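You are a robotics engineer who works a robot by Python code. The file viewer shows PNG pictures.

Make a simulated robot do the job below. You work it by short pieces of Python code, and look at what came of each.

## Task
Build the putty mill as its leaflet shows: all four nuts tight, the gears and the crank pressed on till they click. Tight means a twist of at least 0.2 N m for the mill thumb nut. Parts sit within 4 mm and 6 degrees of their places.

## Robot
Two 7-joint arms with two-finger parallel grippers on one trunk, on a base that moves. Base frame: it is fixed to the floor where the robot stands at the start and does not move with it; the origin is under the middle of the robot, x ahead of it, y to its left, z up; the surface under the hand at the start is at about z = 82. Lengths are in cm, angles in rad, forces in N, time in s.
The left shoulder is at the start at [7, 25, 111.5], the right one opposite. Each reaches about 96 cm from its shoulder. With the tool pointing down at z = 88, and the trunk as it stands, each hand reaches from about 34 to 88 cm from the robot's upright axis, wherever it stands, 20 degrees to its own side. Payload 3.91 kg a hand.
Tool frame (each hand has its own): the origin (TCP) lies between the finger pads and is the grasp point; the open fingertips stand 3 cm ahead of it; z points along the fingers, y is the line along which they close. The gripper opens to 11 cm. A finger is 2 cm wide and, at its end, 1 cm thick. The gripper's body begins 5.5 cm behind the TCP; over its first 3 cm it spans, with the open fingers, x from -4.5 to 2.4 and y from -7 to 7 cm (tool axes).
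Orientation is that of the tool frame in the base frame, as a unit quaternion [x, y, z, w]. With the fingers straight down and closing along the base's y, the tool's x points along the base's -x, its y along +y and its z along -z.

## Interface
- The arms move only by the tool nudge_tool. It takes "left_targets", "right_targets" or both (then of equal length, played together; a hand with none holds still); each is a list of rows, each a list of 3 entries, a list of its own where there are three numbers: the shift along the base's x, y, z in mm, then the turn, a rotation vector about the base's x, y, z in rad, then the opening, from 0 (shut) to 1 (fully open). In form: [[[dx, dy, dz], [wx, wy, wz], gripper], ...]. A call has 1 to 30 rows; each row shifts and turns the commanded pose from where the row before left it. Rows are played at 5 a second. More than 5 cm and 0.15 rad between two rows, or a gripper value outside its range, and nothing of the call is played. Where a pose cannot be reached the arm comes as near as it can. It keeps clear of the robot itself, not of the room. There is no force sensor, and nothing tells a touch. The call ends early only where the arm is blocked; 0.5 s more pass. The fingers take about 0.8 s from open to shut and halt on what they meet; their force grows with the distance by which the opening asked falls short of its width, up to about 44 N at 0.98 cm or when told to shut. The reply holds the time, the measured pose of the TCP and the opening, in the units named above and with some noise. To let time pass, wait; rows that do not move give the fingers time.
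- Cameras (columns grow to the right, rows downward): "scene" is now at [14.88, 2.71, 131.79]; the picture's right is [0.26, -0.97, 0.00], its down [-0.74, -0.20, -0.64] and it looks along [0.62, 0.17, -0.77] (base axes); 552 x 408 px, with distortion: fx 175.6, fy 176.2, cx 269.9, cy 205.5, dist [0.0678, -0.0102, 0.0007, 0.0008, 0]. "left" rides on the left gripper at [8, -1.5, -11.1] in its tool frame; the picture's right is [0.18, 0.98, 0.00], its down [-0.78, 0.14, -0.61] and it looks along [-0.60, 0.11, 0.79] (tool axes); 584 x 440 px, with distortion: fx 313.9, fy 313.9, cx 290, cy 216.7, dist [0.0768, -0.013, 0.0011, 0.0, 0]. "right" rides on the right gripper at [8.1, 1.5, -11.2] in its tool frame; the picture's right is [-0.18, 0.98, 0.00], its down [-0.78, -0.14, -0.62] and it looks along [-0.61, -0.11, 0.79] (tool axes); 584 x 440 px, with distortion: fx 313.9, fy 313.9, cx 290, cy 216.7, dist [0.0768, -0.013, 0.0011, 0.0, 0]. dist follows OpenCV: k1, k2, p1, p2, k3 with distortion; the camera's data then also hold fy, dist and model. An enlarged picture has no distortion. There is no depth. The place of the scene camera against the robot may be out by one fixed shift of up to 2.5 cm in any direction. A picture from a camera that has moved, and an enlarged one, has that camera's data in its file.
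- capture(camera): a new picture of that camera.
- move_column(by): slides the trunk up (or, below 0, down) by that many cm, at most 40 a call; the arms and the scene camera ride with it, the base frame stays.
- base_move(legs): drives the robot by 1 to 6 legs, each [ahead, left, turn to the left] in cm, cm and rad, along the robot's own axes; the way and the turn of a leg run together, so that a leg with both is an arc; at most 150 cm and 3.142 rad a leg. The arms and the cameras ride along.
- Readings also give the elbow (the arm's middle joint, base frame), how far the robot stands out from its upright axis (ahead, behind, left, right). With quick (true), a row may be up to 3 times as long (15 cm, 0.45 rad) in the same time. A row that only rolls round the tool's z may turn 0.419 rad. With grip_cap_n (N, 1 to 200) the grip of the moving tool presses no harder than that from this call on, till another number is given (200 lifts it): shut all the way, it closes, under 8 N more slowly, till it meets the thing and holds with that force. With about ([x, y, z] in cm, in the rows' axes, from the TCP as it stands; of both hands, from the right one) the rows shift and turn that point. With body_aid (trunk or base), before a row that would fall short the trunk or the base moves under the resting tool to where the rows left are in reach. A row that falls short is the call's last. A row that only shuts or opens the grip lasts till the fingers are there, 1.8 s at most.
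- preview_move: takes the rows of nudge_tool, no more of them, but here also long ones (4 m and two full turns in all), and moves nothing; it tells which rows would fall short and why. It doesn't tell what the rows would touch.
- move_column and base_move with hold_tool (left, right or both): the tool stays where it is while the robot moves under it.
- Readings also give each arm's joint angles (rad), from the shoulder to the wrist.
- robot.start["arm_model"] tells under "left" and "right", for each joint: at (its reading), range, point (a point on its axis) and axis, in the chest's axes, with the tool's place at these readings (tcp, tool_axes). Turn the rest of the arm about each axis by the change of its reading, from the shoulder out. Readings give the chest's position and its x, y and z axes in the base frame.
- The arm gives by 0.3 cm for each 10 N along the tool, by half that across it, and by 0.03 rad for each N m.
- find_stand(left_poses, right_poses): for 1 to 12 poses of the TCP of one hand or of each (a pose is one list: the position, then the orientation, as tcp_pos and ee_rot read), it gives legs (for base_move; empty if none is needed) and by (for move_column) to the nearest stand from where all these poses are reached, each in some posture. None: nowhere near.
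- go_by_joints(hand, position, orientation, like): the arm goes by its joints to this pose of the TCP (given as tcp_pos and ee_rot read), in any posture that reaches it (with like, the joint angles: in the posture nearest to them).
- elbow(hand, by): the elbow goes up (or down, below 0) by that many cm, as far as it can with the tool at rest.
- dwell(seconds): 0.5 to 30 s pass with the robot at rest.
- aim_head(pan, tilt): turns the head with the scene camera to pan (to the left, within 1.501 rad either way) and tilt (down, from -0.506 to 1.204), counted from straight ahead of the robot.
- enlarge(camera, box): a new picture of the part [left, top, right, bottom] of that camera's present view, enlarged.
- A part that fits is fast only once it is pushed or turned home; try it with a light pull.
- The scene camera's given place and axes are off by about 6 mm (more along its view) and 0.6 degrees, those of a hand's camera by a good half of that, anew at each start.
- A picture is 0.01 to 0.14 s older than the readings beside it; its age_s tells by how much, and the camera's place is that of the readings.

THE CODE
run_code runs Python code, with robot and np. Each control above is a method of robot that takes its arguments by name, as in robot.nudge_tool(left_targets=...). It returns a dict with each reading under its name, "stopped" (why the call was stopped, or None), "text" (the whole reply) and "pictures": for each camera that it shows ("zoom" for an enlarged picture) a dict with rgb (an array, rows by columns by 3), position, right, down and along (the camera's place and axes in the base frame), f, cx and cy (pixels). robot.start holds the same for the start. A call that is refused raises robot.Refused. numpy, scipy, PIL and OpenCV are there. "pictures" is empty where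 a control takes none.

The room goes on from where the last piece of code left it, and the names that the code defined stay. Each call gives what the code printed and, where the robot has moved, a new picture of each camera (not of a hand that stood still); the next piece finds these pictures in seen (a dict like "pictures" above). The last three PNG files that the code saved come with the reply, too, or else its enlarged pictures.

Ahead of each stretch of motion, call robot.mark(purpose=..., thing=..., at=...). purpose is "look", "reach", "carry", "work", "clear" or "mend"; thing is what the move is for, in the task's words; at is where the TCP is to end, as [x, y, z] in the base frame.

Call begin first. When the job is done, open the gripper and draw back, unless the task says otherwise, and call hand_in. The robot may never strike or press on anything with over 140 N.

Request:
begin()

```text
The code runs in /workdir/runs/start0.
t: 0.0
left_tcp_pos: [47.59, 42.66, 107.93]
left_ee_rot: [0.001, 1.0, -0.001, 0.0]
left_gripper_width: 11.03
left_joint angles: [1.466, 1.271, -1.005, 1.953, 1.721, -2.011, 0.707]
left_elbow: [20.37, 62.84, 110.89]
right_tcp_pos: [64.86, -3.81, 109.36]
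right_ee_rot: [-0.001, 1.0, -0.001, -0.001]
right_gripper_width: 11.0
right_joint angles: [1.702, 0.271, -1.316, 1.311, -1.522, 1.881, -2.077]
right_elbow: [45.72, -33.71, 116.79]
trunk travel left (down, up): [-55.0, 39.0]
robot x, y, heading: [0.05, -0.01, -0.003]
stands out: [70.3, 29.0, 70.8, 41.7]
chest position: [0.5, 0.12, 111.37]
chest axes: [[1.0, 0.0, -0.0039], [0.0, 1.0, -0.0015], [0.0039, 0.0015, 1.0]]
head pan, tilt: [0.262, 0.869]
at 0 s; pictures: scene, right, left
```

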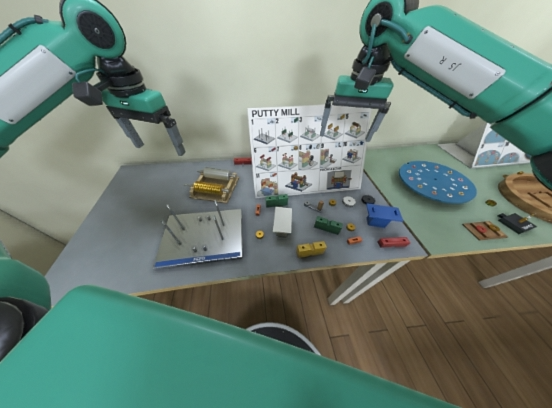

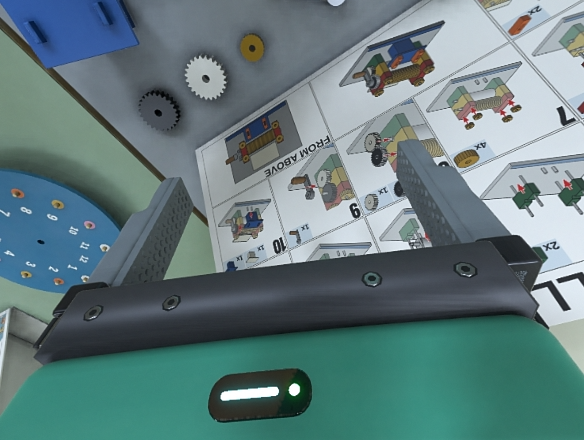

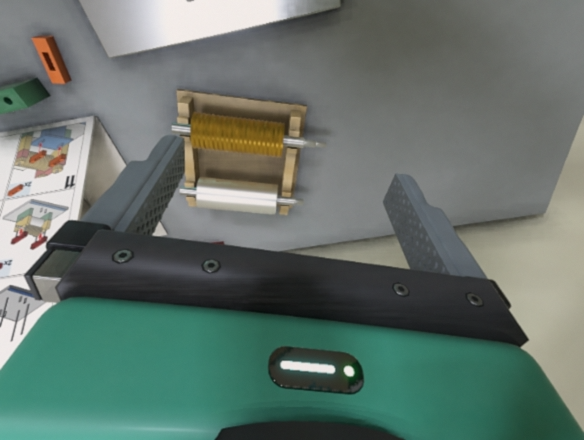

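```python
print(robot.start.keys())
for k,v in robot.start.items():
    if k not in('pictures',): print(k, v)
r=robot.enlarge(camera='scene', box=[240,100,380,204])
print({k:(v if k!='rgb' else v.shape) for k,v in r['pictures']['zoom'].items()})
r=robot.enlarge(camera='scene', box=[240,180,420,280])
r=robot.enlarge(camera='scene', box=[140,160,270,280])
```

```text
dict_keys(['stopped', 'text', 't', 'left_tcp_pos', 'left_ee_rot', 'left_gripper_width', 'left_joint angles', 'left_elbow', 'right_tcp_pos', 'right_ee_rot', 'right_gripper_width', 'right_joint angles', 'right_elbow', 'trunk travel left (down, up)', 'robot x, y, heading', 'stands out', 'chest position', 'chest axes', 'head pan, tilt', 'pictures', 'arm_model'])
stopped None
text t: 0.0
left_tcp_pos: [47.59, 42.66, 107.93]
left_ee_rot: [0.001, 1.0, -0.001, 0.0]
left_gripper_width: 11.03
left_joint angles: [1.466, 1.271, -1.005, 1.953, 1.721, -2.011, 0.707]
left_elbow: [20.37, 62.84, 110.89]
right_tcp_pos: [64.86, -3.81, 109.36]
right_ee_rot: [-0.001, 1.0, -0.001, -0.001]
right_gripper_width: 11.0
right_joint angles: [1.702, 0.271, -1.316, 1.311, -1.522, 1.881, -2.077]
right_elbow: [45.72, -33.71, 116.79]
trunk travel left (down, up): [-55.0, 39.0]
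robot x, y, heading: [0.05, -0.01, -0.003]
stands out: [70.3, 29.0, 70.8, 41.7]
chest position: [0.5, 0.12, 111.37]
chest axes: [[1.0, 0.0, -0.0039], [0.0, 1.0, -0.0015], [0.0039, 0.0015, 1.0]]
head pan, tilt: [0.262, 0.869]
t 0.0
left_tcp_pos [47.59, 42.66, 107.93]
left_ee_rot [0.001, 1.0, -0.001, 0.0]
left_gripper_width 11.03
left_joint angles [1.466, 1.271, -1.005, 1.953, 1.721, -2.011, 0.707]
left_elbow [20.37, 62.84, 110.89]
right_tcp_pos [64.86, -3.81, 109.36]
right_ee_rot [-0.001, 1.0, -0.001, -0.001]
right_gripper_width 11.0
right_joint angles [1.702, 0.271, -1.316, 1.311, -1.522, 1.881, -2.077]
right_elbow [45.72, -33.71, 116.79]
trunk travel left (down, up) [-55.0, 39.0]
robot x, y, heading [0.05, -0.01, -0.003]
stands out [70.3, 29.0, 70.8, 41.7]
chest position [0.5, 0.12, 111.37]
chest axes [[1.0, 0.0, -0.0039], [0.0, 1.0, -0.0015], [0.0039, 0.0015, 1.0]]
head pan, tilt [0.262, 0.869]
arm_model {'left': {'at': [1.4652, 1.27008, -1.00461, 1.9525, 1.72142, -2.01079, 0.70703], 'range': [[-1.15192, 2.96706], [-0.40143, 2.56563], [-2.56563, 2.56563], [0.03491, 2.51327], [-2.86234, 2.86234], [-2.00713, 2.00713], [-3.00197, 3.00197]], 'point': [[6.57, 17.28, 0.08], [6.57, 24.84, 0.1], [10.1, 36.3, -0.25], [20.07, 62.54, -0.15], [29.36, 57.16, 5.22], [46.59, 42.36, 16.03], [46.63, 42.37, 10.53]], 'axis': [[0.0, -1.0, -0.0015], [0.1015, -0.0015, 0.9948], [-0.2947, -0.9552, 0.0287], [0.424, -0.1576, -0.8918], [-0.685, 0.5884, -0.4296], [-0.6494, -0.7604, -0.0061], [-0.0071, -0.002, 1.0]], 'slides': [False, False, False, False, False, False, False], 'tcp': [46.73, 42.39, -2.97], 'tool_axes': [[-1.0, -0.0002, -0.0071], [-0.0002, 1.0, 0.002], [0.0071, 0.002, -1.0]]}, 'right': {'at': [1.70257, 0.27053, -1.31563, 1.31092, -1.5214, 1.88129, -2.07747], 'range': [[-1.15192, 2.96706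], [-0.40143, 2.56563], [-2.56563, 2.56563], [0.03491, 2.51327], [-2.86234, 2.86234], [-2.00713, 2.00713], [-3.00197, 3.00197]], 'point': [[6.57, -17.6, 0.03], [6.57, -25.16, 0.02], [18.02, -28.37, 1.58], [45.2, -34.0, 5.79], [52.38, -25.14, 9.57], [63.95, -4.21, 17.37], [63.99, -4.2, 11.87]], 'axis': [[0.0, -1.0, -0.0015], [0.1352, 0.0015, -0.9908], [0.9548, -0.2674, 0.1299], [-0.1976, -0.2447, 0.9492], [0.4599, 0.832, 0.3102], [-0.8744, 0.4852, -0.005], [0.0068, 0.0019, -1.0]], 'slides': [False, False, False, False, False, False, False], 'tcp': [64.08, -4.17, -1.63], 'tool_axes': [[-1.0, -0.0002, -0.0068], [-0.0002, 1.0, 0.0019], [0.0068, 0.0019, -1.0]]}}
{'position': array([ 14.88,   2.71, 131.79]), 'right': array([ 2.593e-01, -9.658e-01,  4.000e-04]), 'down': array([-0.7406, -0.1991, -0.6418]), 'along': array([ 0.6199,  0.1661, -0.7669]), 'f': 706.4, 'cx': 119.8, 'cy': 415.3, 'age_s': 0.046, 'rgb': (411, 552, 3)}
at 0 s; pictures: 002_zoom.png, 003_zoom.png, 004_zoom.png
```

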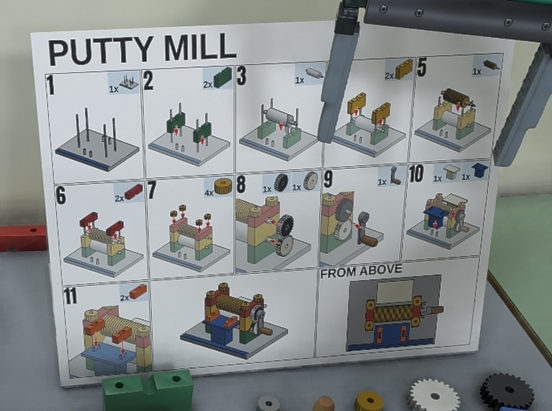

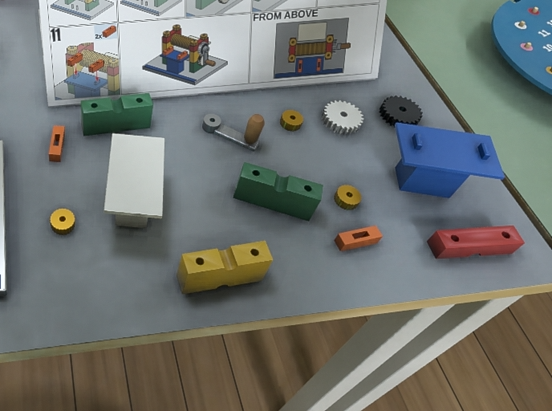

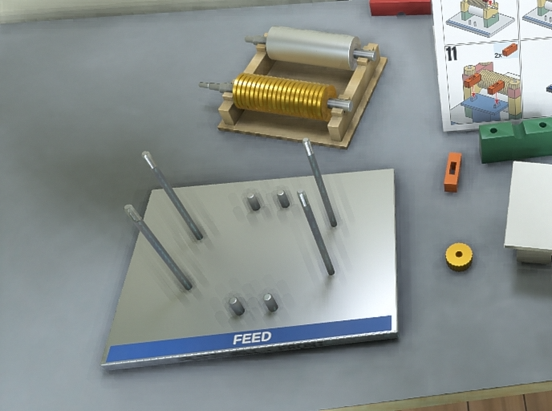

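```python
from PIL import Image
import cv2, os
print(os.getcwd())
def zoom(cam, box, name=None, scale=2):
    r=robot.enlarge(camera=cam, box=[float(b) for b in box])
    p=r['pictures']['zoom']
    if name:
        im=Image.fromarray(p['rgb']); im=im.resize((int(im.width*scale),int(im.height*scale)),Image.LANCZOS); im.save(name)
    return p
zoom('scene',[248,112,318,164],'a.png')
zoom('scene',[300,108,370,160],'b.png')
zoom('scene',[250,143,325,199],'c.png')
```

```text
/workdir/runs/start0
at 0 s; pictures: a.png, b.png, c.png
```

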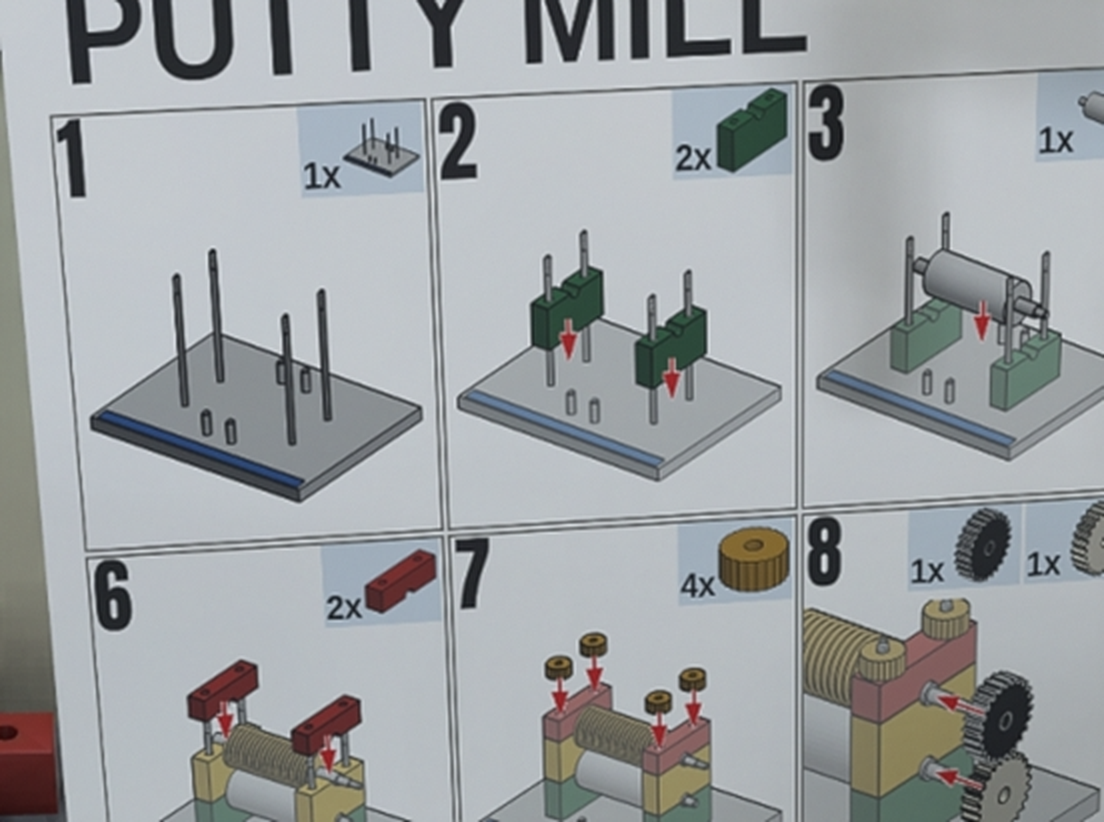

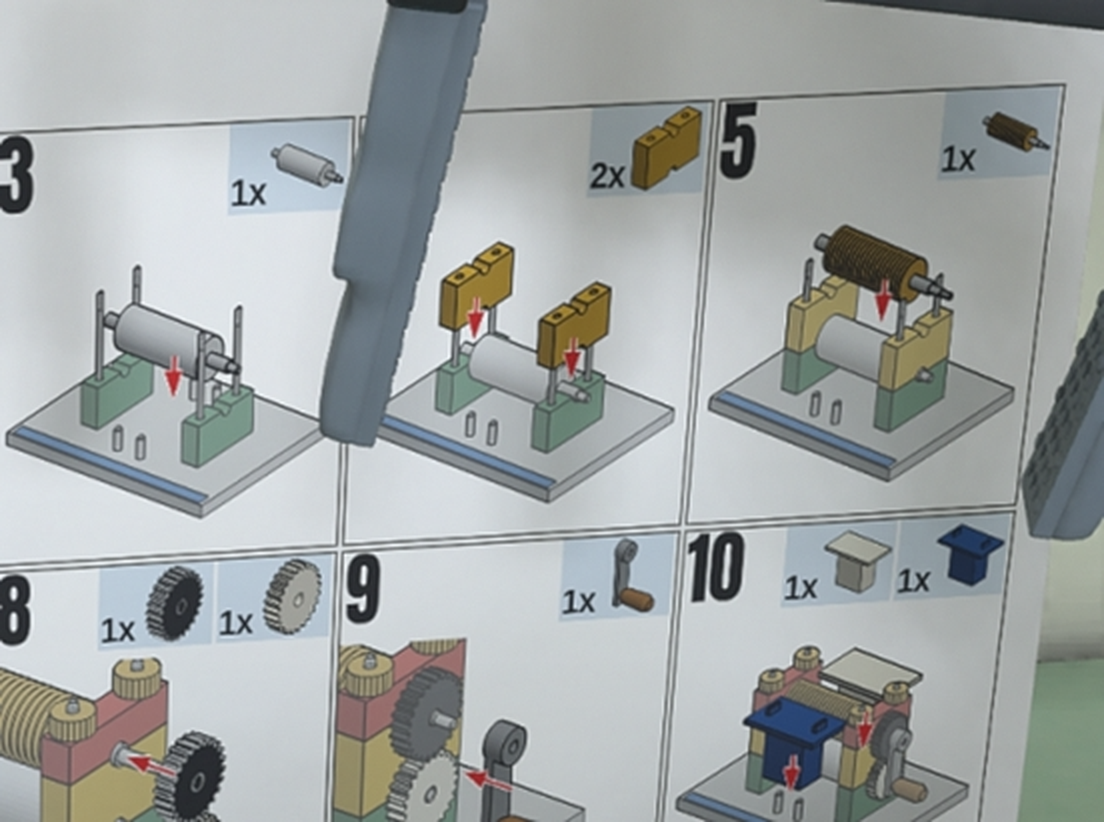

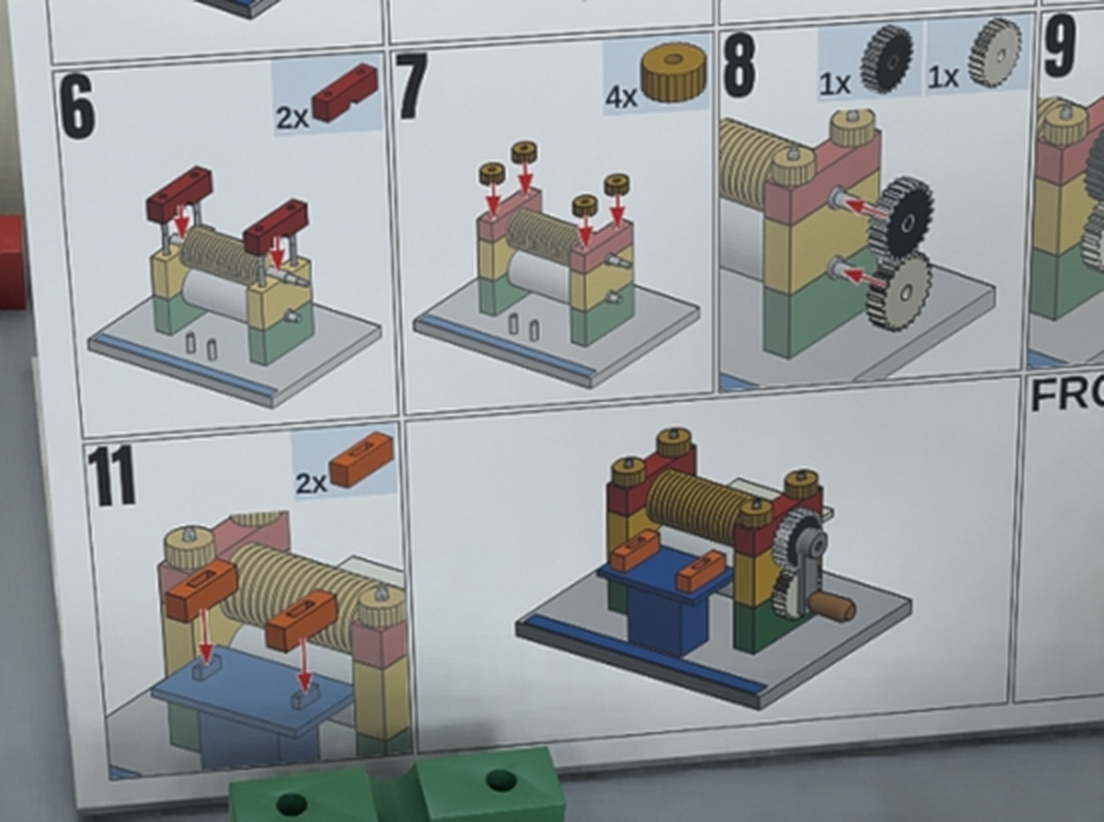

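```python
zoom('scene',[305,140,370,194],'a.png')
zoom('right',[200,20,460,280],'b.png')
zoom('scene',[170,130,280,215],'c.png')
```

```text
at 0 s; pictures: a.png, b.png, c.png
```

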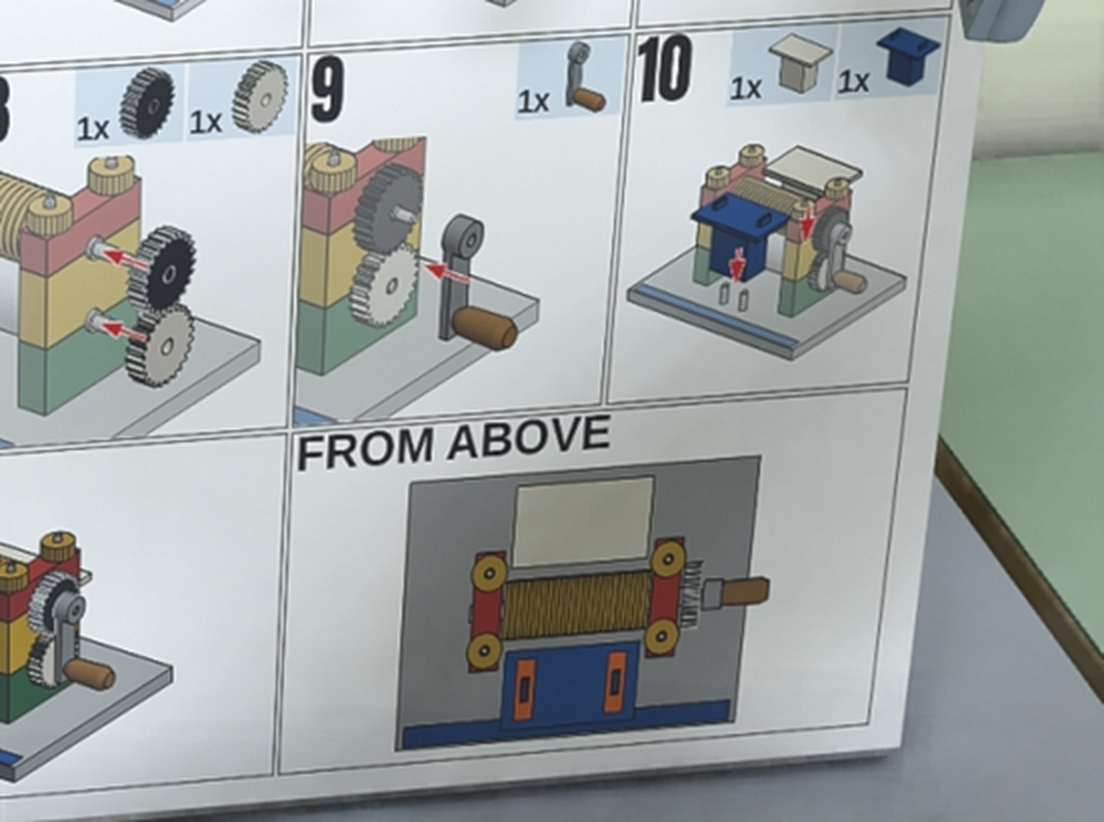

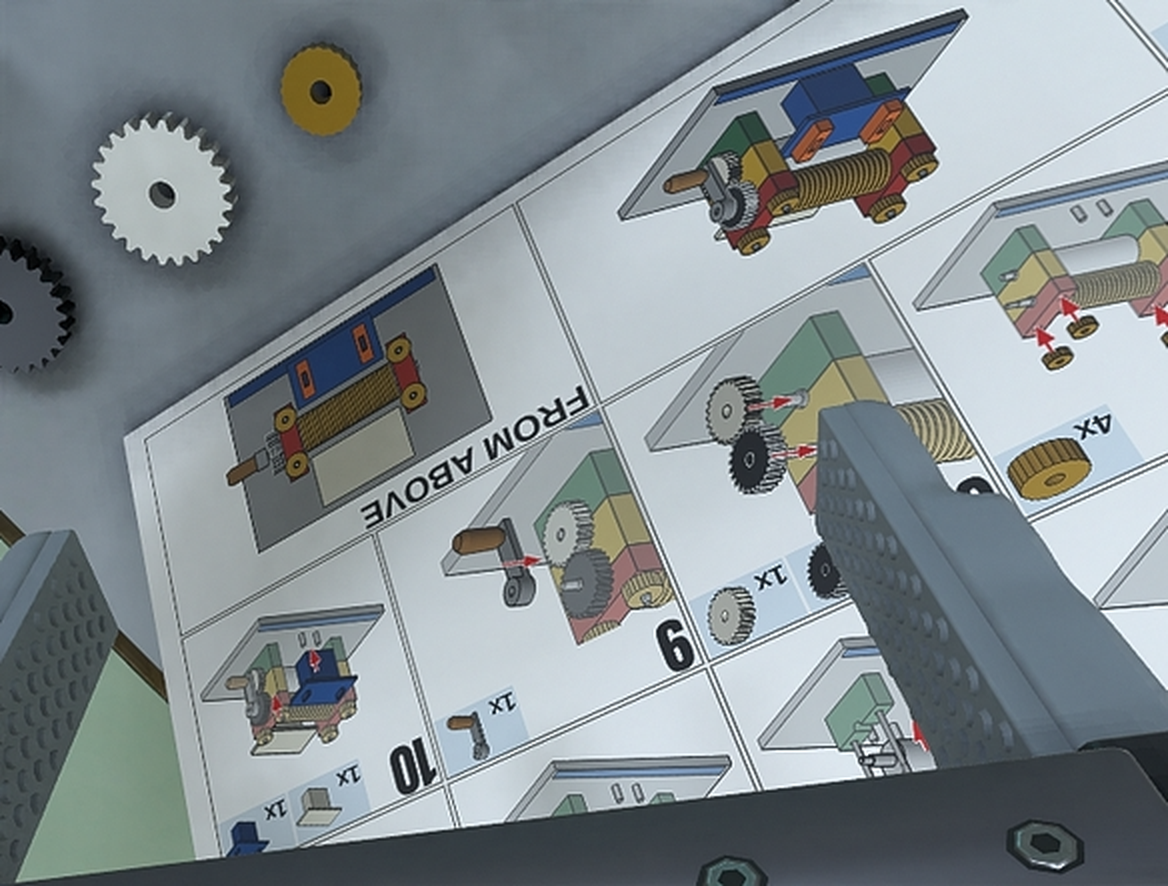

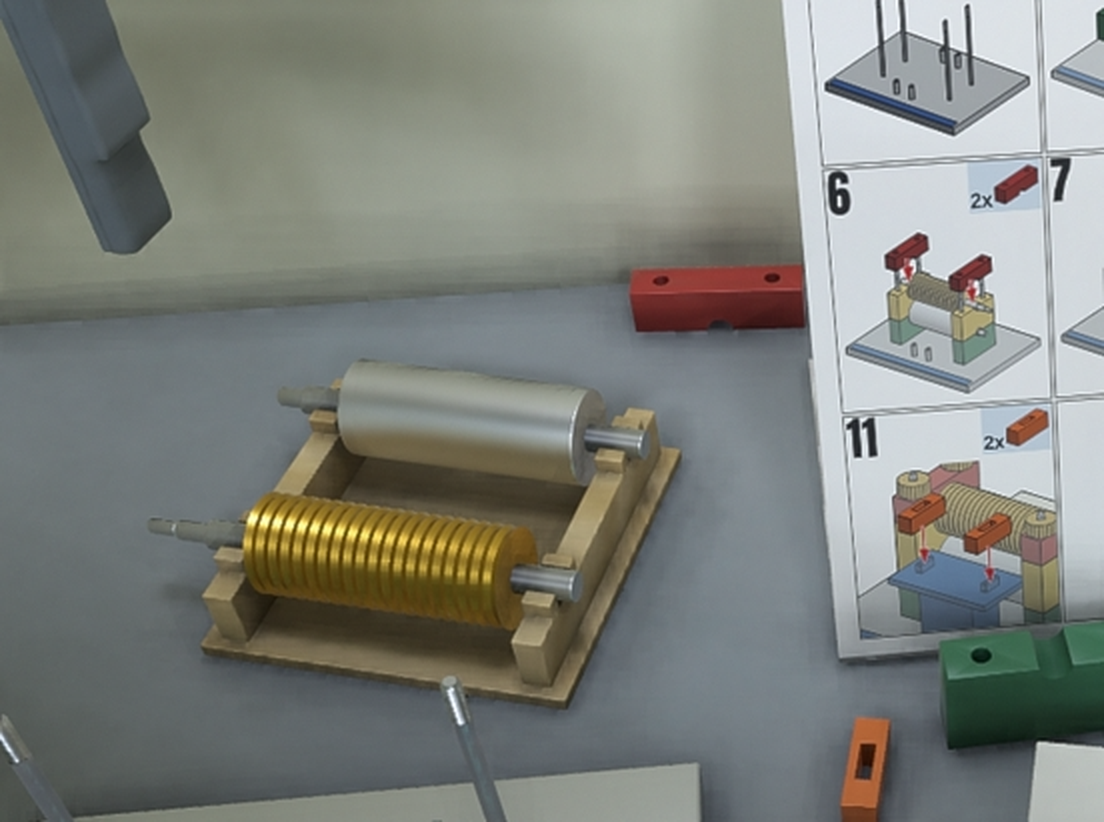

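```python
zoom('left',[0,0,330,250],'a.png')
zoom('scene',[330,170,430,260],'b.png')
zoom('scene',[245,185,345,265],'c.png')
```

```text
at 0 s; pictures: a.png, b.png, c.png
```

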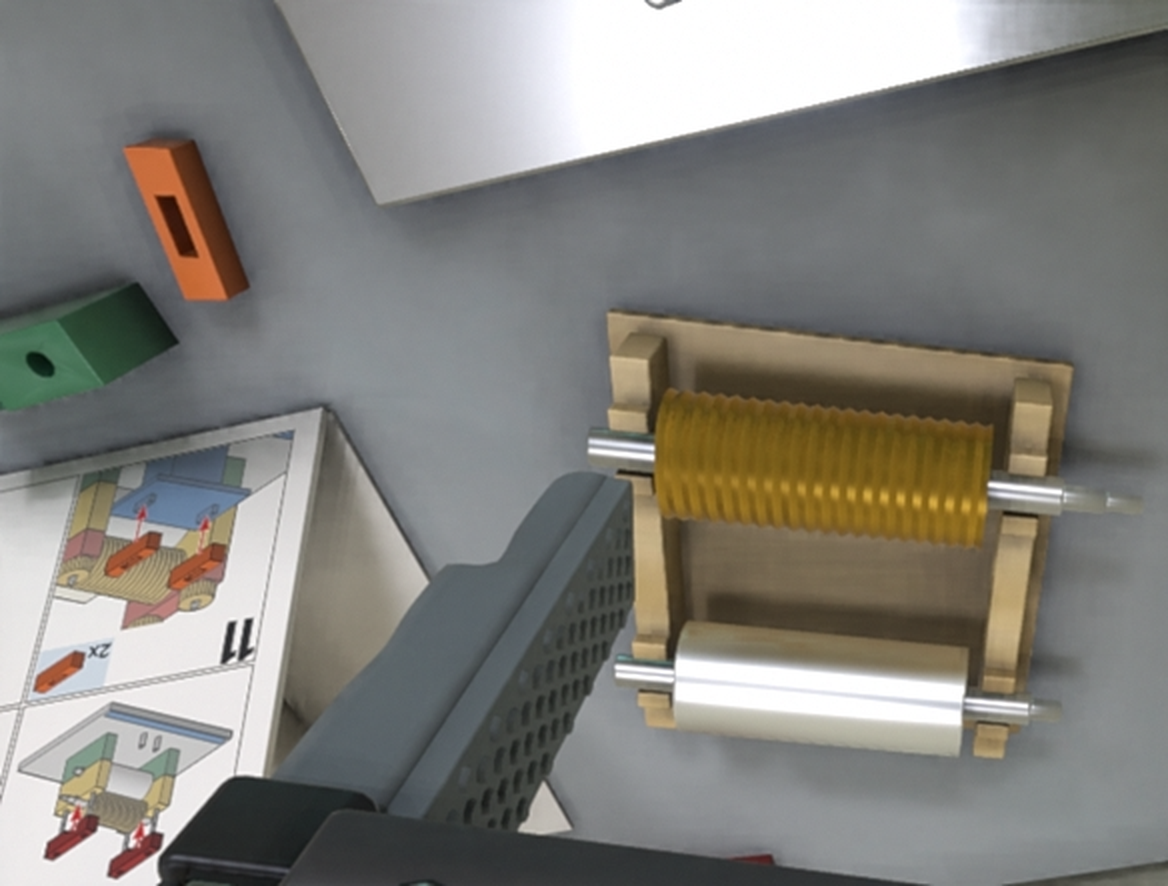

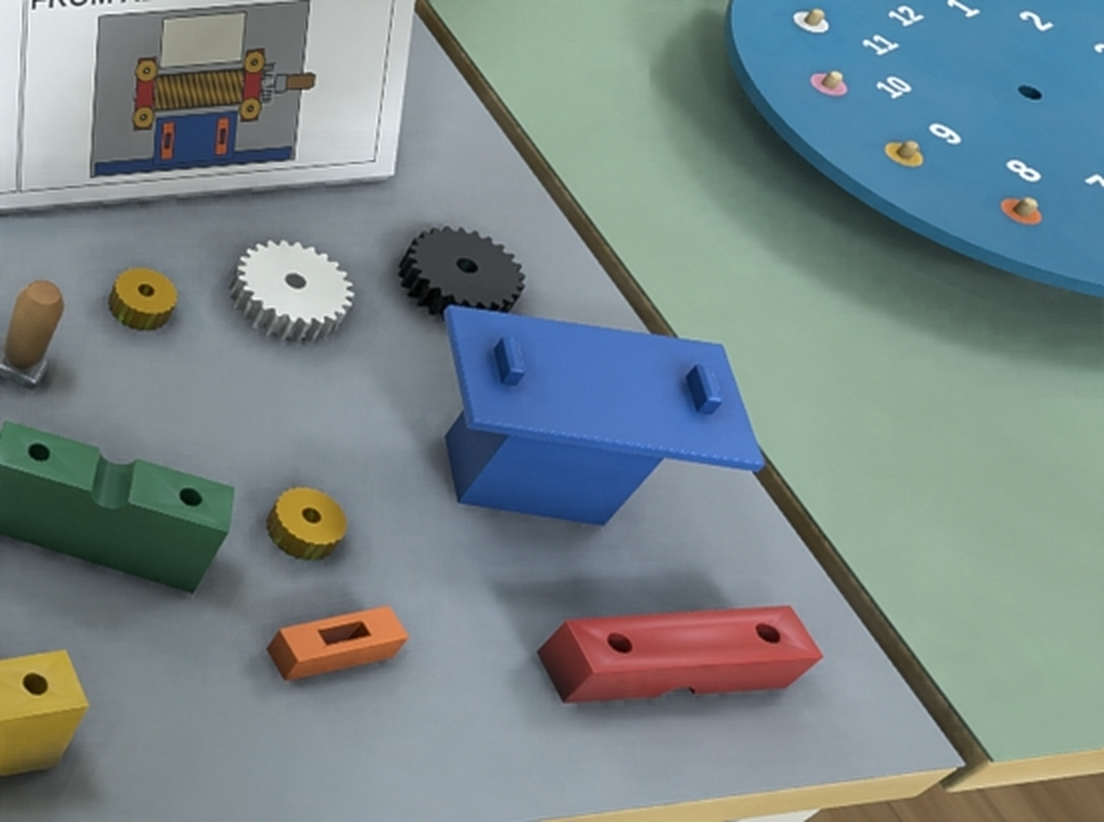

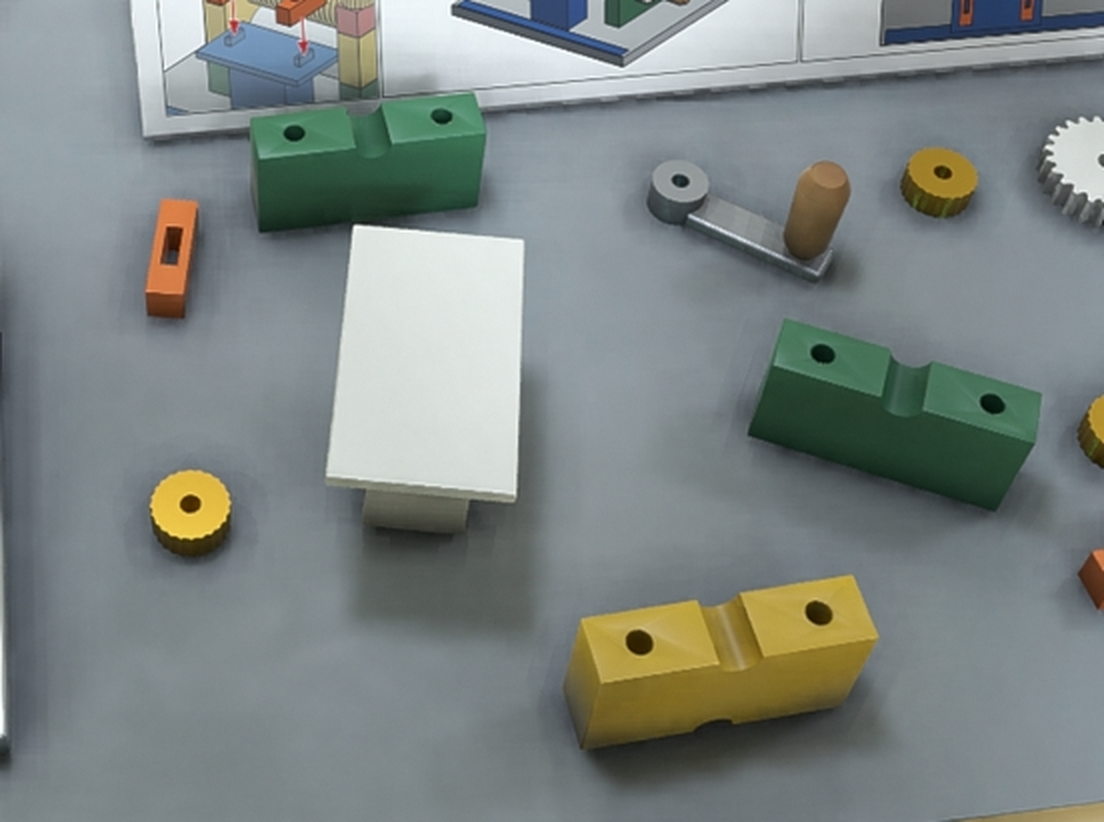

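```python
from scipy.spatial.transform import Rotation as Rot
from PIL import ImageDraw
np.set_printoptions(precision=4,suppress=True,linewidth=150)
for i in range(4):
    r=robot.capture(camera='left'); p=r['pictures']['left']
    print({k:v for k,v in p.items() if k!='rgb'})
print(r.keys()); print(r['text'])
for c in ['scene','left','right']:
    print(c,{k:v for k,v in robot.start['pictures'][c].items() if k!='rgb'})
print([m for m in dir(robot) if not m.startswith('_')])
r=robot.preview_move(left_targets=[[[0,0,-10],[0,0,0],1]]); print(r)
```

```text
{'position': array([ 39.5 ,  41.39, 119.04]), 'right': array([-0.1805,  0.9836, -0.0004]), 'down': array([0.7752, 0.1425, 0.6154]), 'along': array([ 0.6054,  0.1107, -0.7883]), 'f': 313.9, 'cx': 290.0, 'cy': 216.7, 'fy': 313.9, 'dist': array([ 0.0768, -0.013 ,  0.0011,  0.    ,  0.    ]), 'model': 'radial', 'age_s': 0.028}
{'position': array([ 39.5 ,  41.39, 119.04]), 'right': array([-0.1805,  0.9836, -0.0004]), 'down': array([0.7752, 0.1425, 0.6154]), 'along': array([ 0.6054,  0.1107, -0.7883]), 'f': 313.9, 'cx': 290.0, 'cy': 216.7, 'fy': 313.9, 'dist': array([ 0.0768, -0.013 ,  0.0011,  0.    ,  0.    ]), 'model': 'radial', 'age_s': 0.028}
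{'position': array([ 39.5 ,  41.39, 119.04]), 'right': array([-0.1805,  0.9836, -0.0004]), 'down': array([0.7752, 0.1425, 0.6154]), 'along': array([ 0.6054,  0.1107, -0.7883]), 'f': 313.9, 'cx': 290.0, 'cy': 216.7, 'fy': 313.9, 'dist': array([ 0.0768, -0.013 ,  0.0011,  0.    ,  0.    ]), 'model': 'radial', 'age_s': 0.028}
{'position': array([ 39.5 ,  41.39, 119.04]), 'right': array([-0.1805,  0.9836, -0.0004]), 'down': array([0.7752, 0.1425, 0.6154]), 'along': array([ 0.6054,  0.1107, -0.7883]), 'f': 313.9, 'cx': 290.0, 'cy': 216.7, 'fy': 313.9, 'dist': array([ 0.0768, -0.013 ,  0.0011,  0.    ,  0.    ]), 'model': 'radial', 'age_s': 0.028}
dict_keys(['stopped', 'text', 'taken', 'pictures'])
taken
scene {'position': array([ 14.88,   2.71, 131.79]), 'right': array([ 0.2593, -0.9658,  0.0004]), 'down': array([-0.7406, -0.1991, -0.6418]), 'along': array([ 0.6199,  0.1661, -0.7669]), 'f': 175.6, 'cx': 269.9, 'cy': 205.5, 'fy': 176.2, 'dist': array([ 0.0678, -0.0102,  0.0007,  0.0008,  0.    ]), 'model': 'radial', 'age_s': 0.046}
left {'position': array([ 39.5 ,  41.39, 119.04]), 'right': array([-0.1805,  0.9836, -0.0004]), 'down': array([0.7752, 0.1425, 0.6154]), 'along': array([ 0.6054,  0.1107, -0.7883]), 'f': 313.9, 'cx': 290.0, 'cy': 216.7, 'fy': 313.9, 'dist': array([ 0.0768, -0.013 ,  0.0011,  0.    ,  0.    ]), 'model': 'radial', 'age_s': 0.028}
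right {'position': array([ 56.92,  -2.42, 120.63]), 'right': array([ 0.178 ,  0.984 , -0.0024]), 'down': array([ 0.7765, -0.139 ,  0.6146]), 'along': array([ 0.6044, -0.1112, -0.7889]), 'f': 313.9, 'cx': 290.0, 'cy': 216.7, 'fy': 313.9, 'dist': array([ 0.0768, -0.013 ,  0.0011,  0.    ,  0.    ]), 'model': 'radial', 'age_s': 0.035}
['Refused', 'start']
{'stopped': None, 'text': 'every row is in reach', 'every row is in reach': '', 'pictures': {}}
at 0 s; pictures: scene
```

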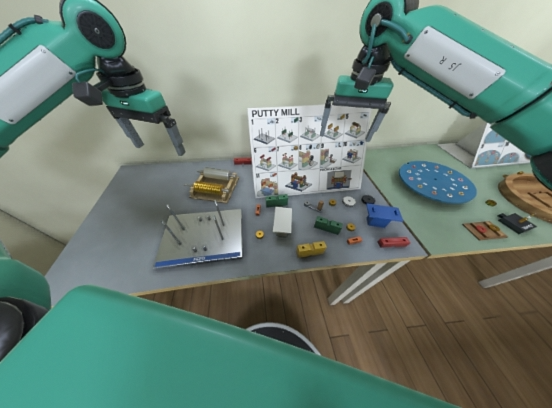

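```python
lib = r'''
import numpy as np, cv2, pickle, os
from PIL import Image, ImageDraw
from scipy.spatial.transform import Rotation as Rot
from scipy.optimize import least_squares
'''
exec(lib)
PICS={}
CAL={'scene':np.zeros(6),'left':np.zeros(6),'right':np.zeros(6)}  # dpos (cam axes for hands; base axes for scene), drot (cam axes)
def pose(p,cal=None):
    c=(cal or CAL)[p['cam']]
    R=np.stack([p['right'],p['down'],p['along']],1)
    U,_,Vt=np.linalg.svd(R); R=U@Vt
    t=np.array(p['position'],float)+(c[:3] if p['cam']=='scene' else R@c[:3])
    return R@Rot.from_rotvec(c[3:]).as_matrix(), t
def proj(p,X,cal=None):
    R,t=pose(p,cal); Y=(np.atleast_2d(np.array(X,float))-t)@R
    x=Y[:,0]/Y[:,2]; y=Y[:,1]/Y[:,2]
    if 'dist' in p:
        k1,k2,p1,p2,k3=p['dist']; r2=x*x+y*y; g=1+k1*r2+k2*r2*r2
        x,y=x*g+2*p1*x*y+p2*(r2+2*x*x), y*g+p1*(r2+2*y*y)+2*p2*x*y
    uv=np.stack([p['cx']+p['f']*x,p['cy']+p.get('fy',p['f'])*y],1)
    return uv if np.ndim(X)>1 else uv[0]
def ray(p,uv,cal=None):
    R,t=pose(p,cal)
    x=(uv[0]-p['cx'])/p['f']; y=(uv[1]-p['cy'])/p.get('fy',p['f'])
    if 'dist' in p:
        x,y=cv2.undistortPoints(np.array([[[x,y]]],float),np.eye(3),np.array(p['dist'],float))[0,0]
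    d=R@np.array([x,y,1.]); return t,d/np.linalg.norm(d)
def onz(p,uv,z,cal=None):
    if isinstance(p,str): p=PICS[p]
    t,d=ray(p,uv,cal); return t+d*(z-t[2])/d[2]
def tri(obs,cal=None):
    A=np.zeros((3,3)); b=np.zeros(3); rs=[]
    for p,uv in obs:
        if isinstance(p,str): p=PICS[p]
        t,d=ray(p,uv,cal); M=np.eye(3)-np.outer(d,d); A+=M; b+=M@t; rs.append((t,M))
    X=np.linalg.solve(A,b); return X,[float(np.linalg.norm(M@(X-t))) for t,M in rs]
def Z(cam,box,name,scale=2,save=True):
    """enlarged picture, upsampled; stored so that its pixel coordinates are those of the saved PNG"""
    p=dict(robot.enlarge(camera=cam,box=[float(b) for b in box])['pictures']['zoom'])
    p['rgb']=cv2.resize(p['rgb'],None,fx=scale,fy=scale,interpolation=cv2.INTER_CUBIC)
    p['f']*=scale; p['cx']=(p['cx']+.5)*scale-.5; p['cy']=(p['cy']+.5)*scale-.5; p['cam']=cam
    PICS[name]=p
    if save: Image.fromarray(p['rgb']).save(name+'.png')
    return p
def full(cam,name=None):
    p=dict(robot.capture(camera=cam)['pictures'][cam]); p['cam']=cam
    if name: PICS[name]=p
    return p
def Zat(cam,X,half,name,scale=2,save=True):
    """enlarge round a 3D point, half-width in cm"""
    p=full(cam); uv=proj(p,X); R,t=pose(p); d=((np.array(X)-t)@R)[2]
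    h=half*p['f']/d; H,W=p['rgb'].shape[:2]; hv=h*H/W
    h=min(h,W/2-1); hv=min(hv,H/2-1)
    u=np.clip(uv[0],h,W-h-0.01); v=np.clip(uv[1],hv,H-hv-0.01)
    return Z(cam,[u-h,v-hv,u+h,v+hv],name,scale,save)
def ortho(p,z,x0,x1,y0,y1,s=30,name=None,step=1):
    if isinstance(p,str): p=PICS[p]
    H=int((x1-x0)*s); W=int((y1-y0)*s)
    jj,ii=np.meshgrid(np.arange(W),np.arange(H))
    X=np.stack([x1-ii.ravel()/s,y1-jj.ravel()/s,np.full(H*W,z)],1)
    uv=proj(p,X).astype(np.float32)
    im=cv2.remap(p['rgb'],uv[:,0].reshape(H,W),uv[:,1].reshape(H,W),cv2.INTER_CUBIC)
    I=Image.fromarray(im); D=ImageDraw.Draw(I,'RGBA')
    for x in np.arange(np.ceil(x0/step)*step,x1,step):
        D.line([(0,(x1-x)*s),(W,(x1-x)*s)],fill=(255,255,0,60)); D.text((2,(x1-x)*s),'%g'%x,fill=(255,0,0,255))
    for y in np.arange(np.ceil(y0/step)*step,y1,step):
        D.line([((y1-y)*s,0),((y1-y)*s,H)],fill=(255,255,0,60)); D.text(((y1-y)*s+2,2),'%g'%y,fill=(255,0,0,255))
    if name: I.save(name+'.png')
    return I
p=Z('scene',[130,90,440,300],'s_all',save=False)
ortho(p,82,25,90,-35,55,s=14,name='o',step=5)
Z('scene',[100,90,200,165],'s_lf'); Z('scene',[310,85,400,152],'s_rf')
```

```text
at 0 s; pictures: o.png, s_lf.png, s_rf.png
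```

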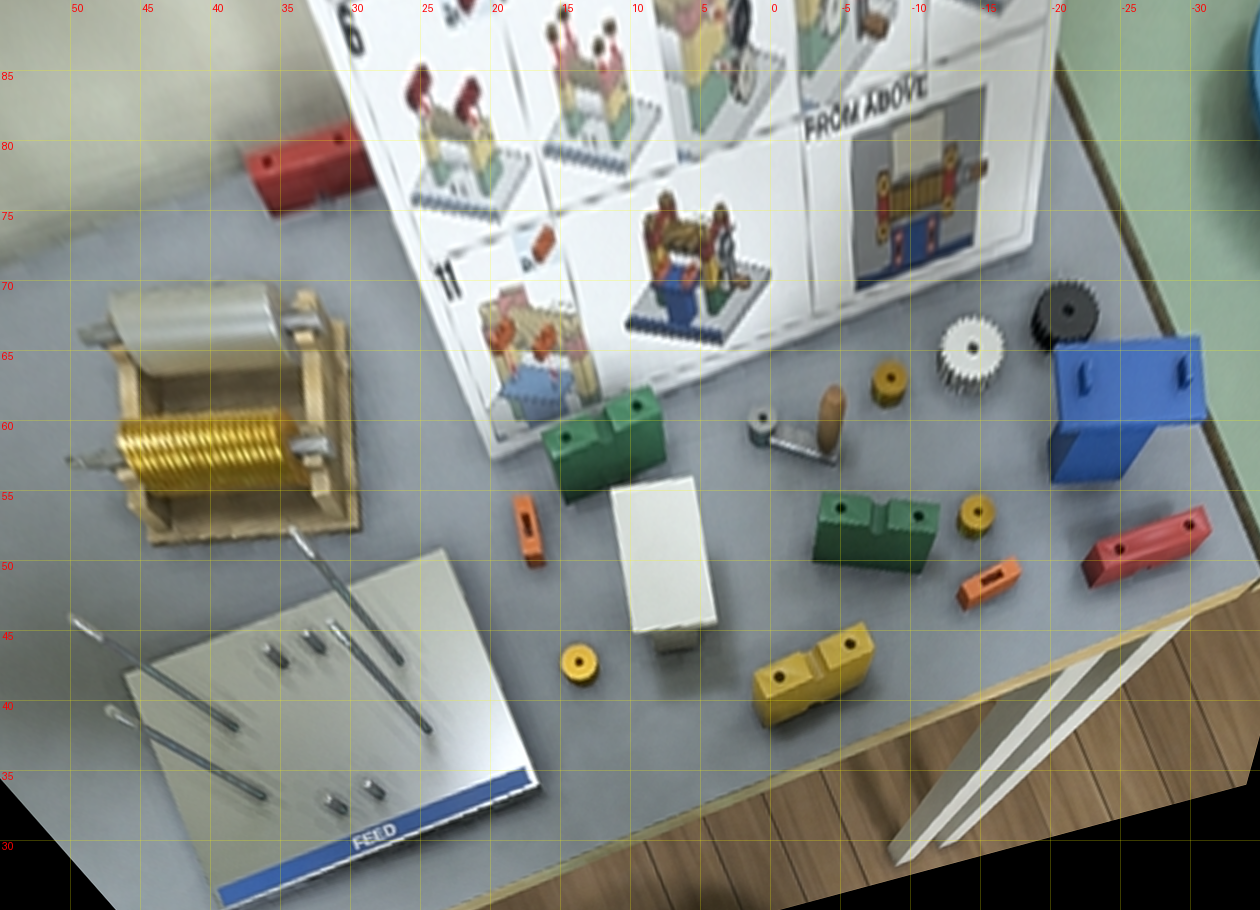

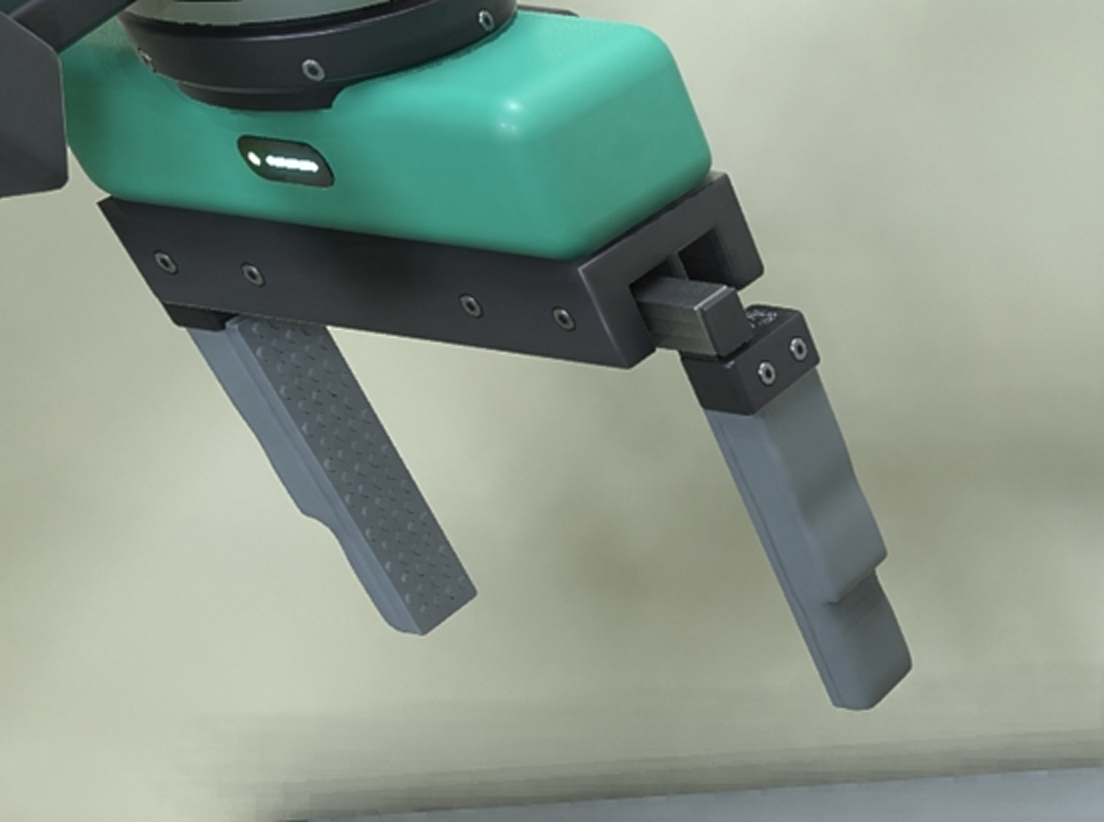

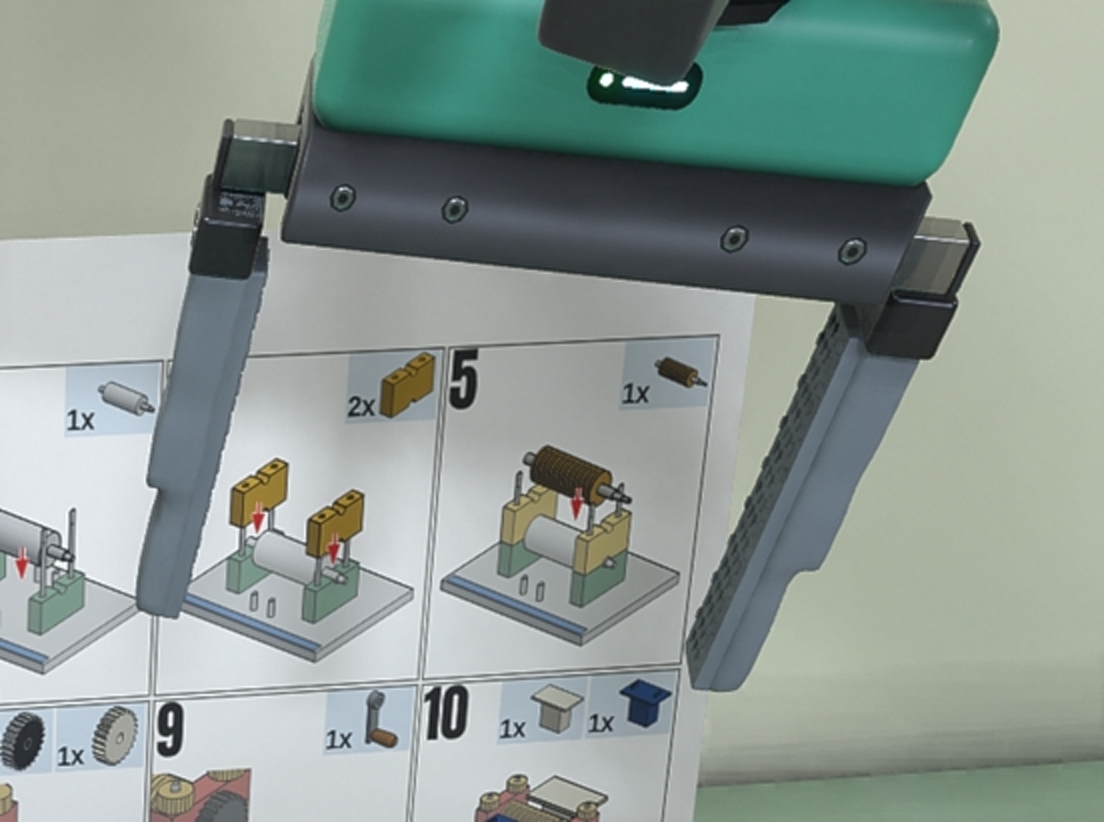

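```python
Z('left',[90,110,500,330],'l_f'); Z('right',[60,120,500,340],'r_f'); Z('left',[0,0,350,240],'l_t')
```

```text
at 0 s; pictures: l_f.png, r_f.png, l_t.png
```

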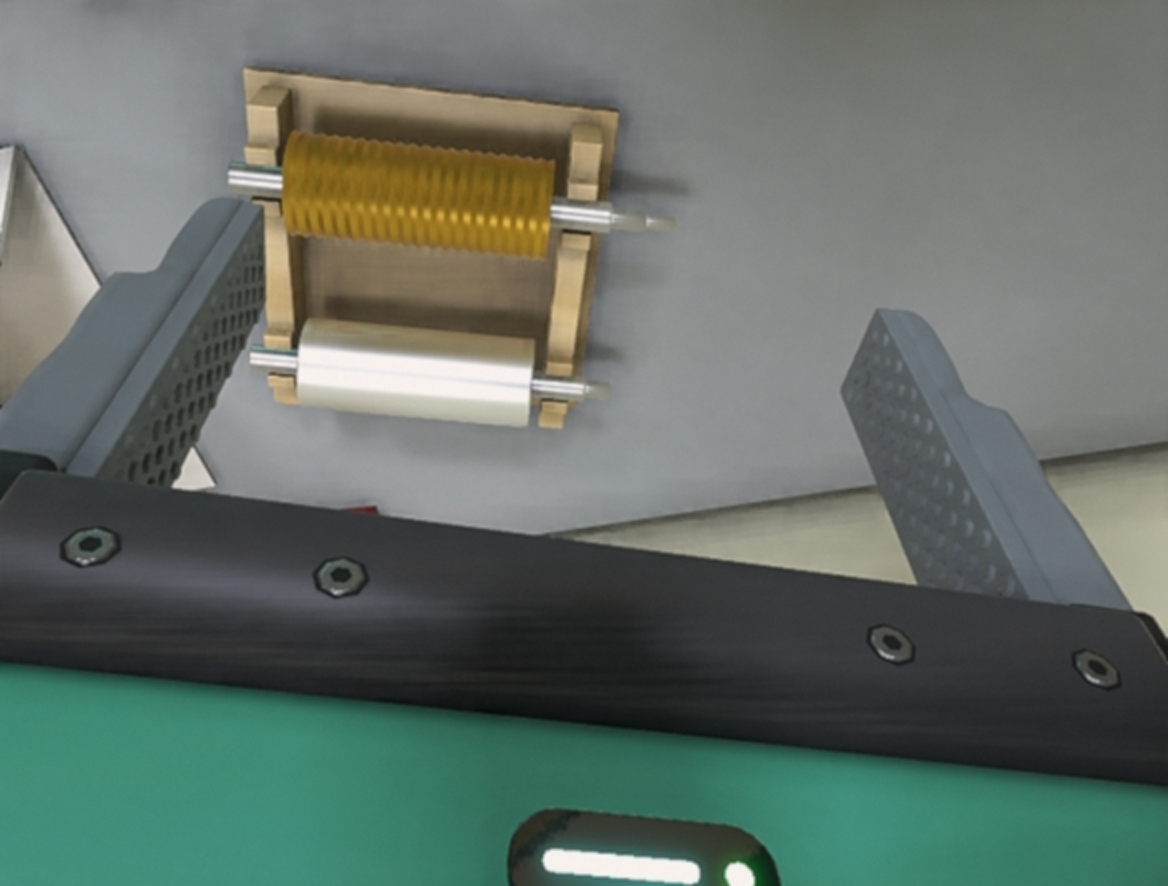

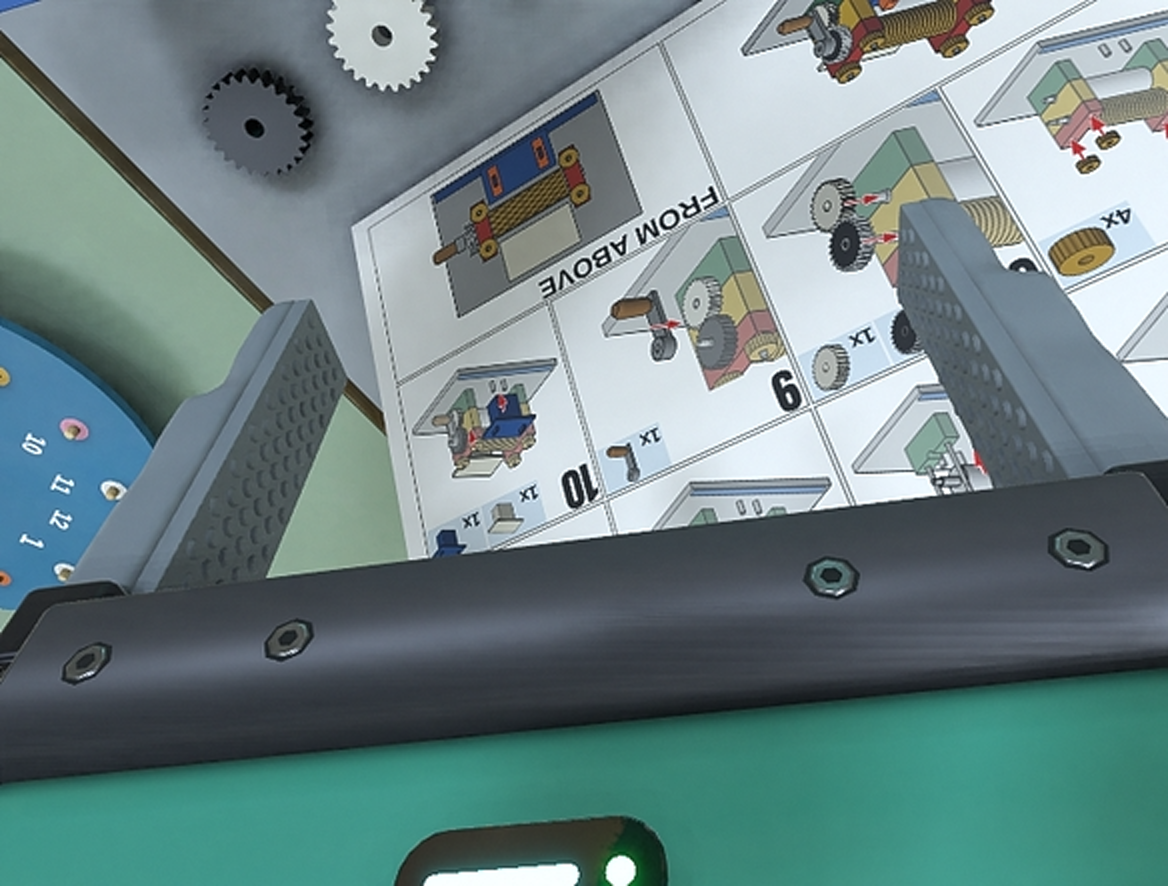

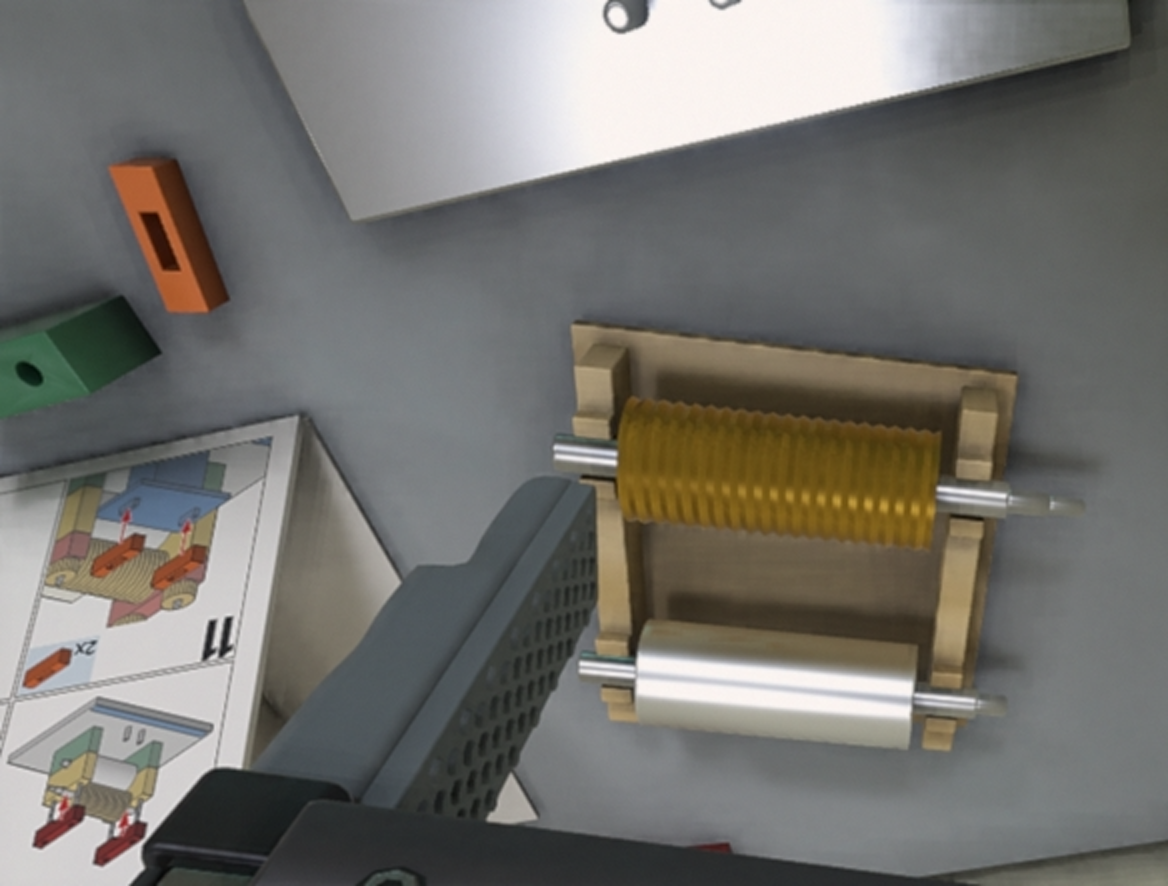

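```python
Z('right',[0,0,300,200],'r_t'); Z('scene',[320,170,412,238],'s_t1'); Z('scene',[180,158,290,240],'s_t2')
```

```text
at 0 s; pictures: r_t.png, s_t1.png, s_t2.png
```

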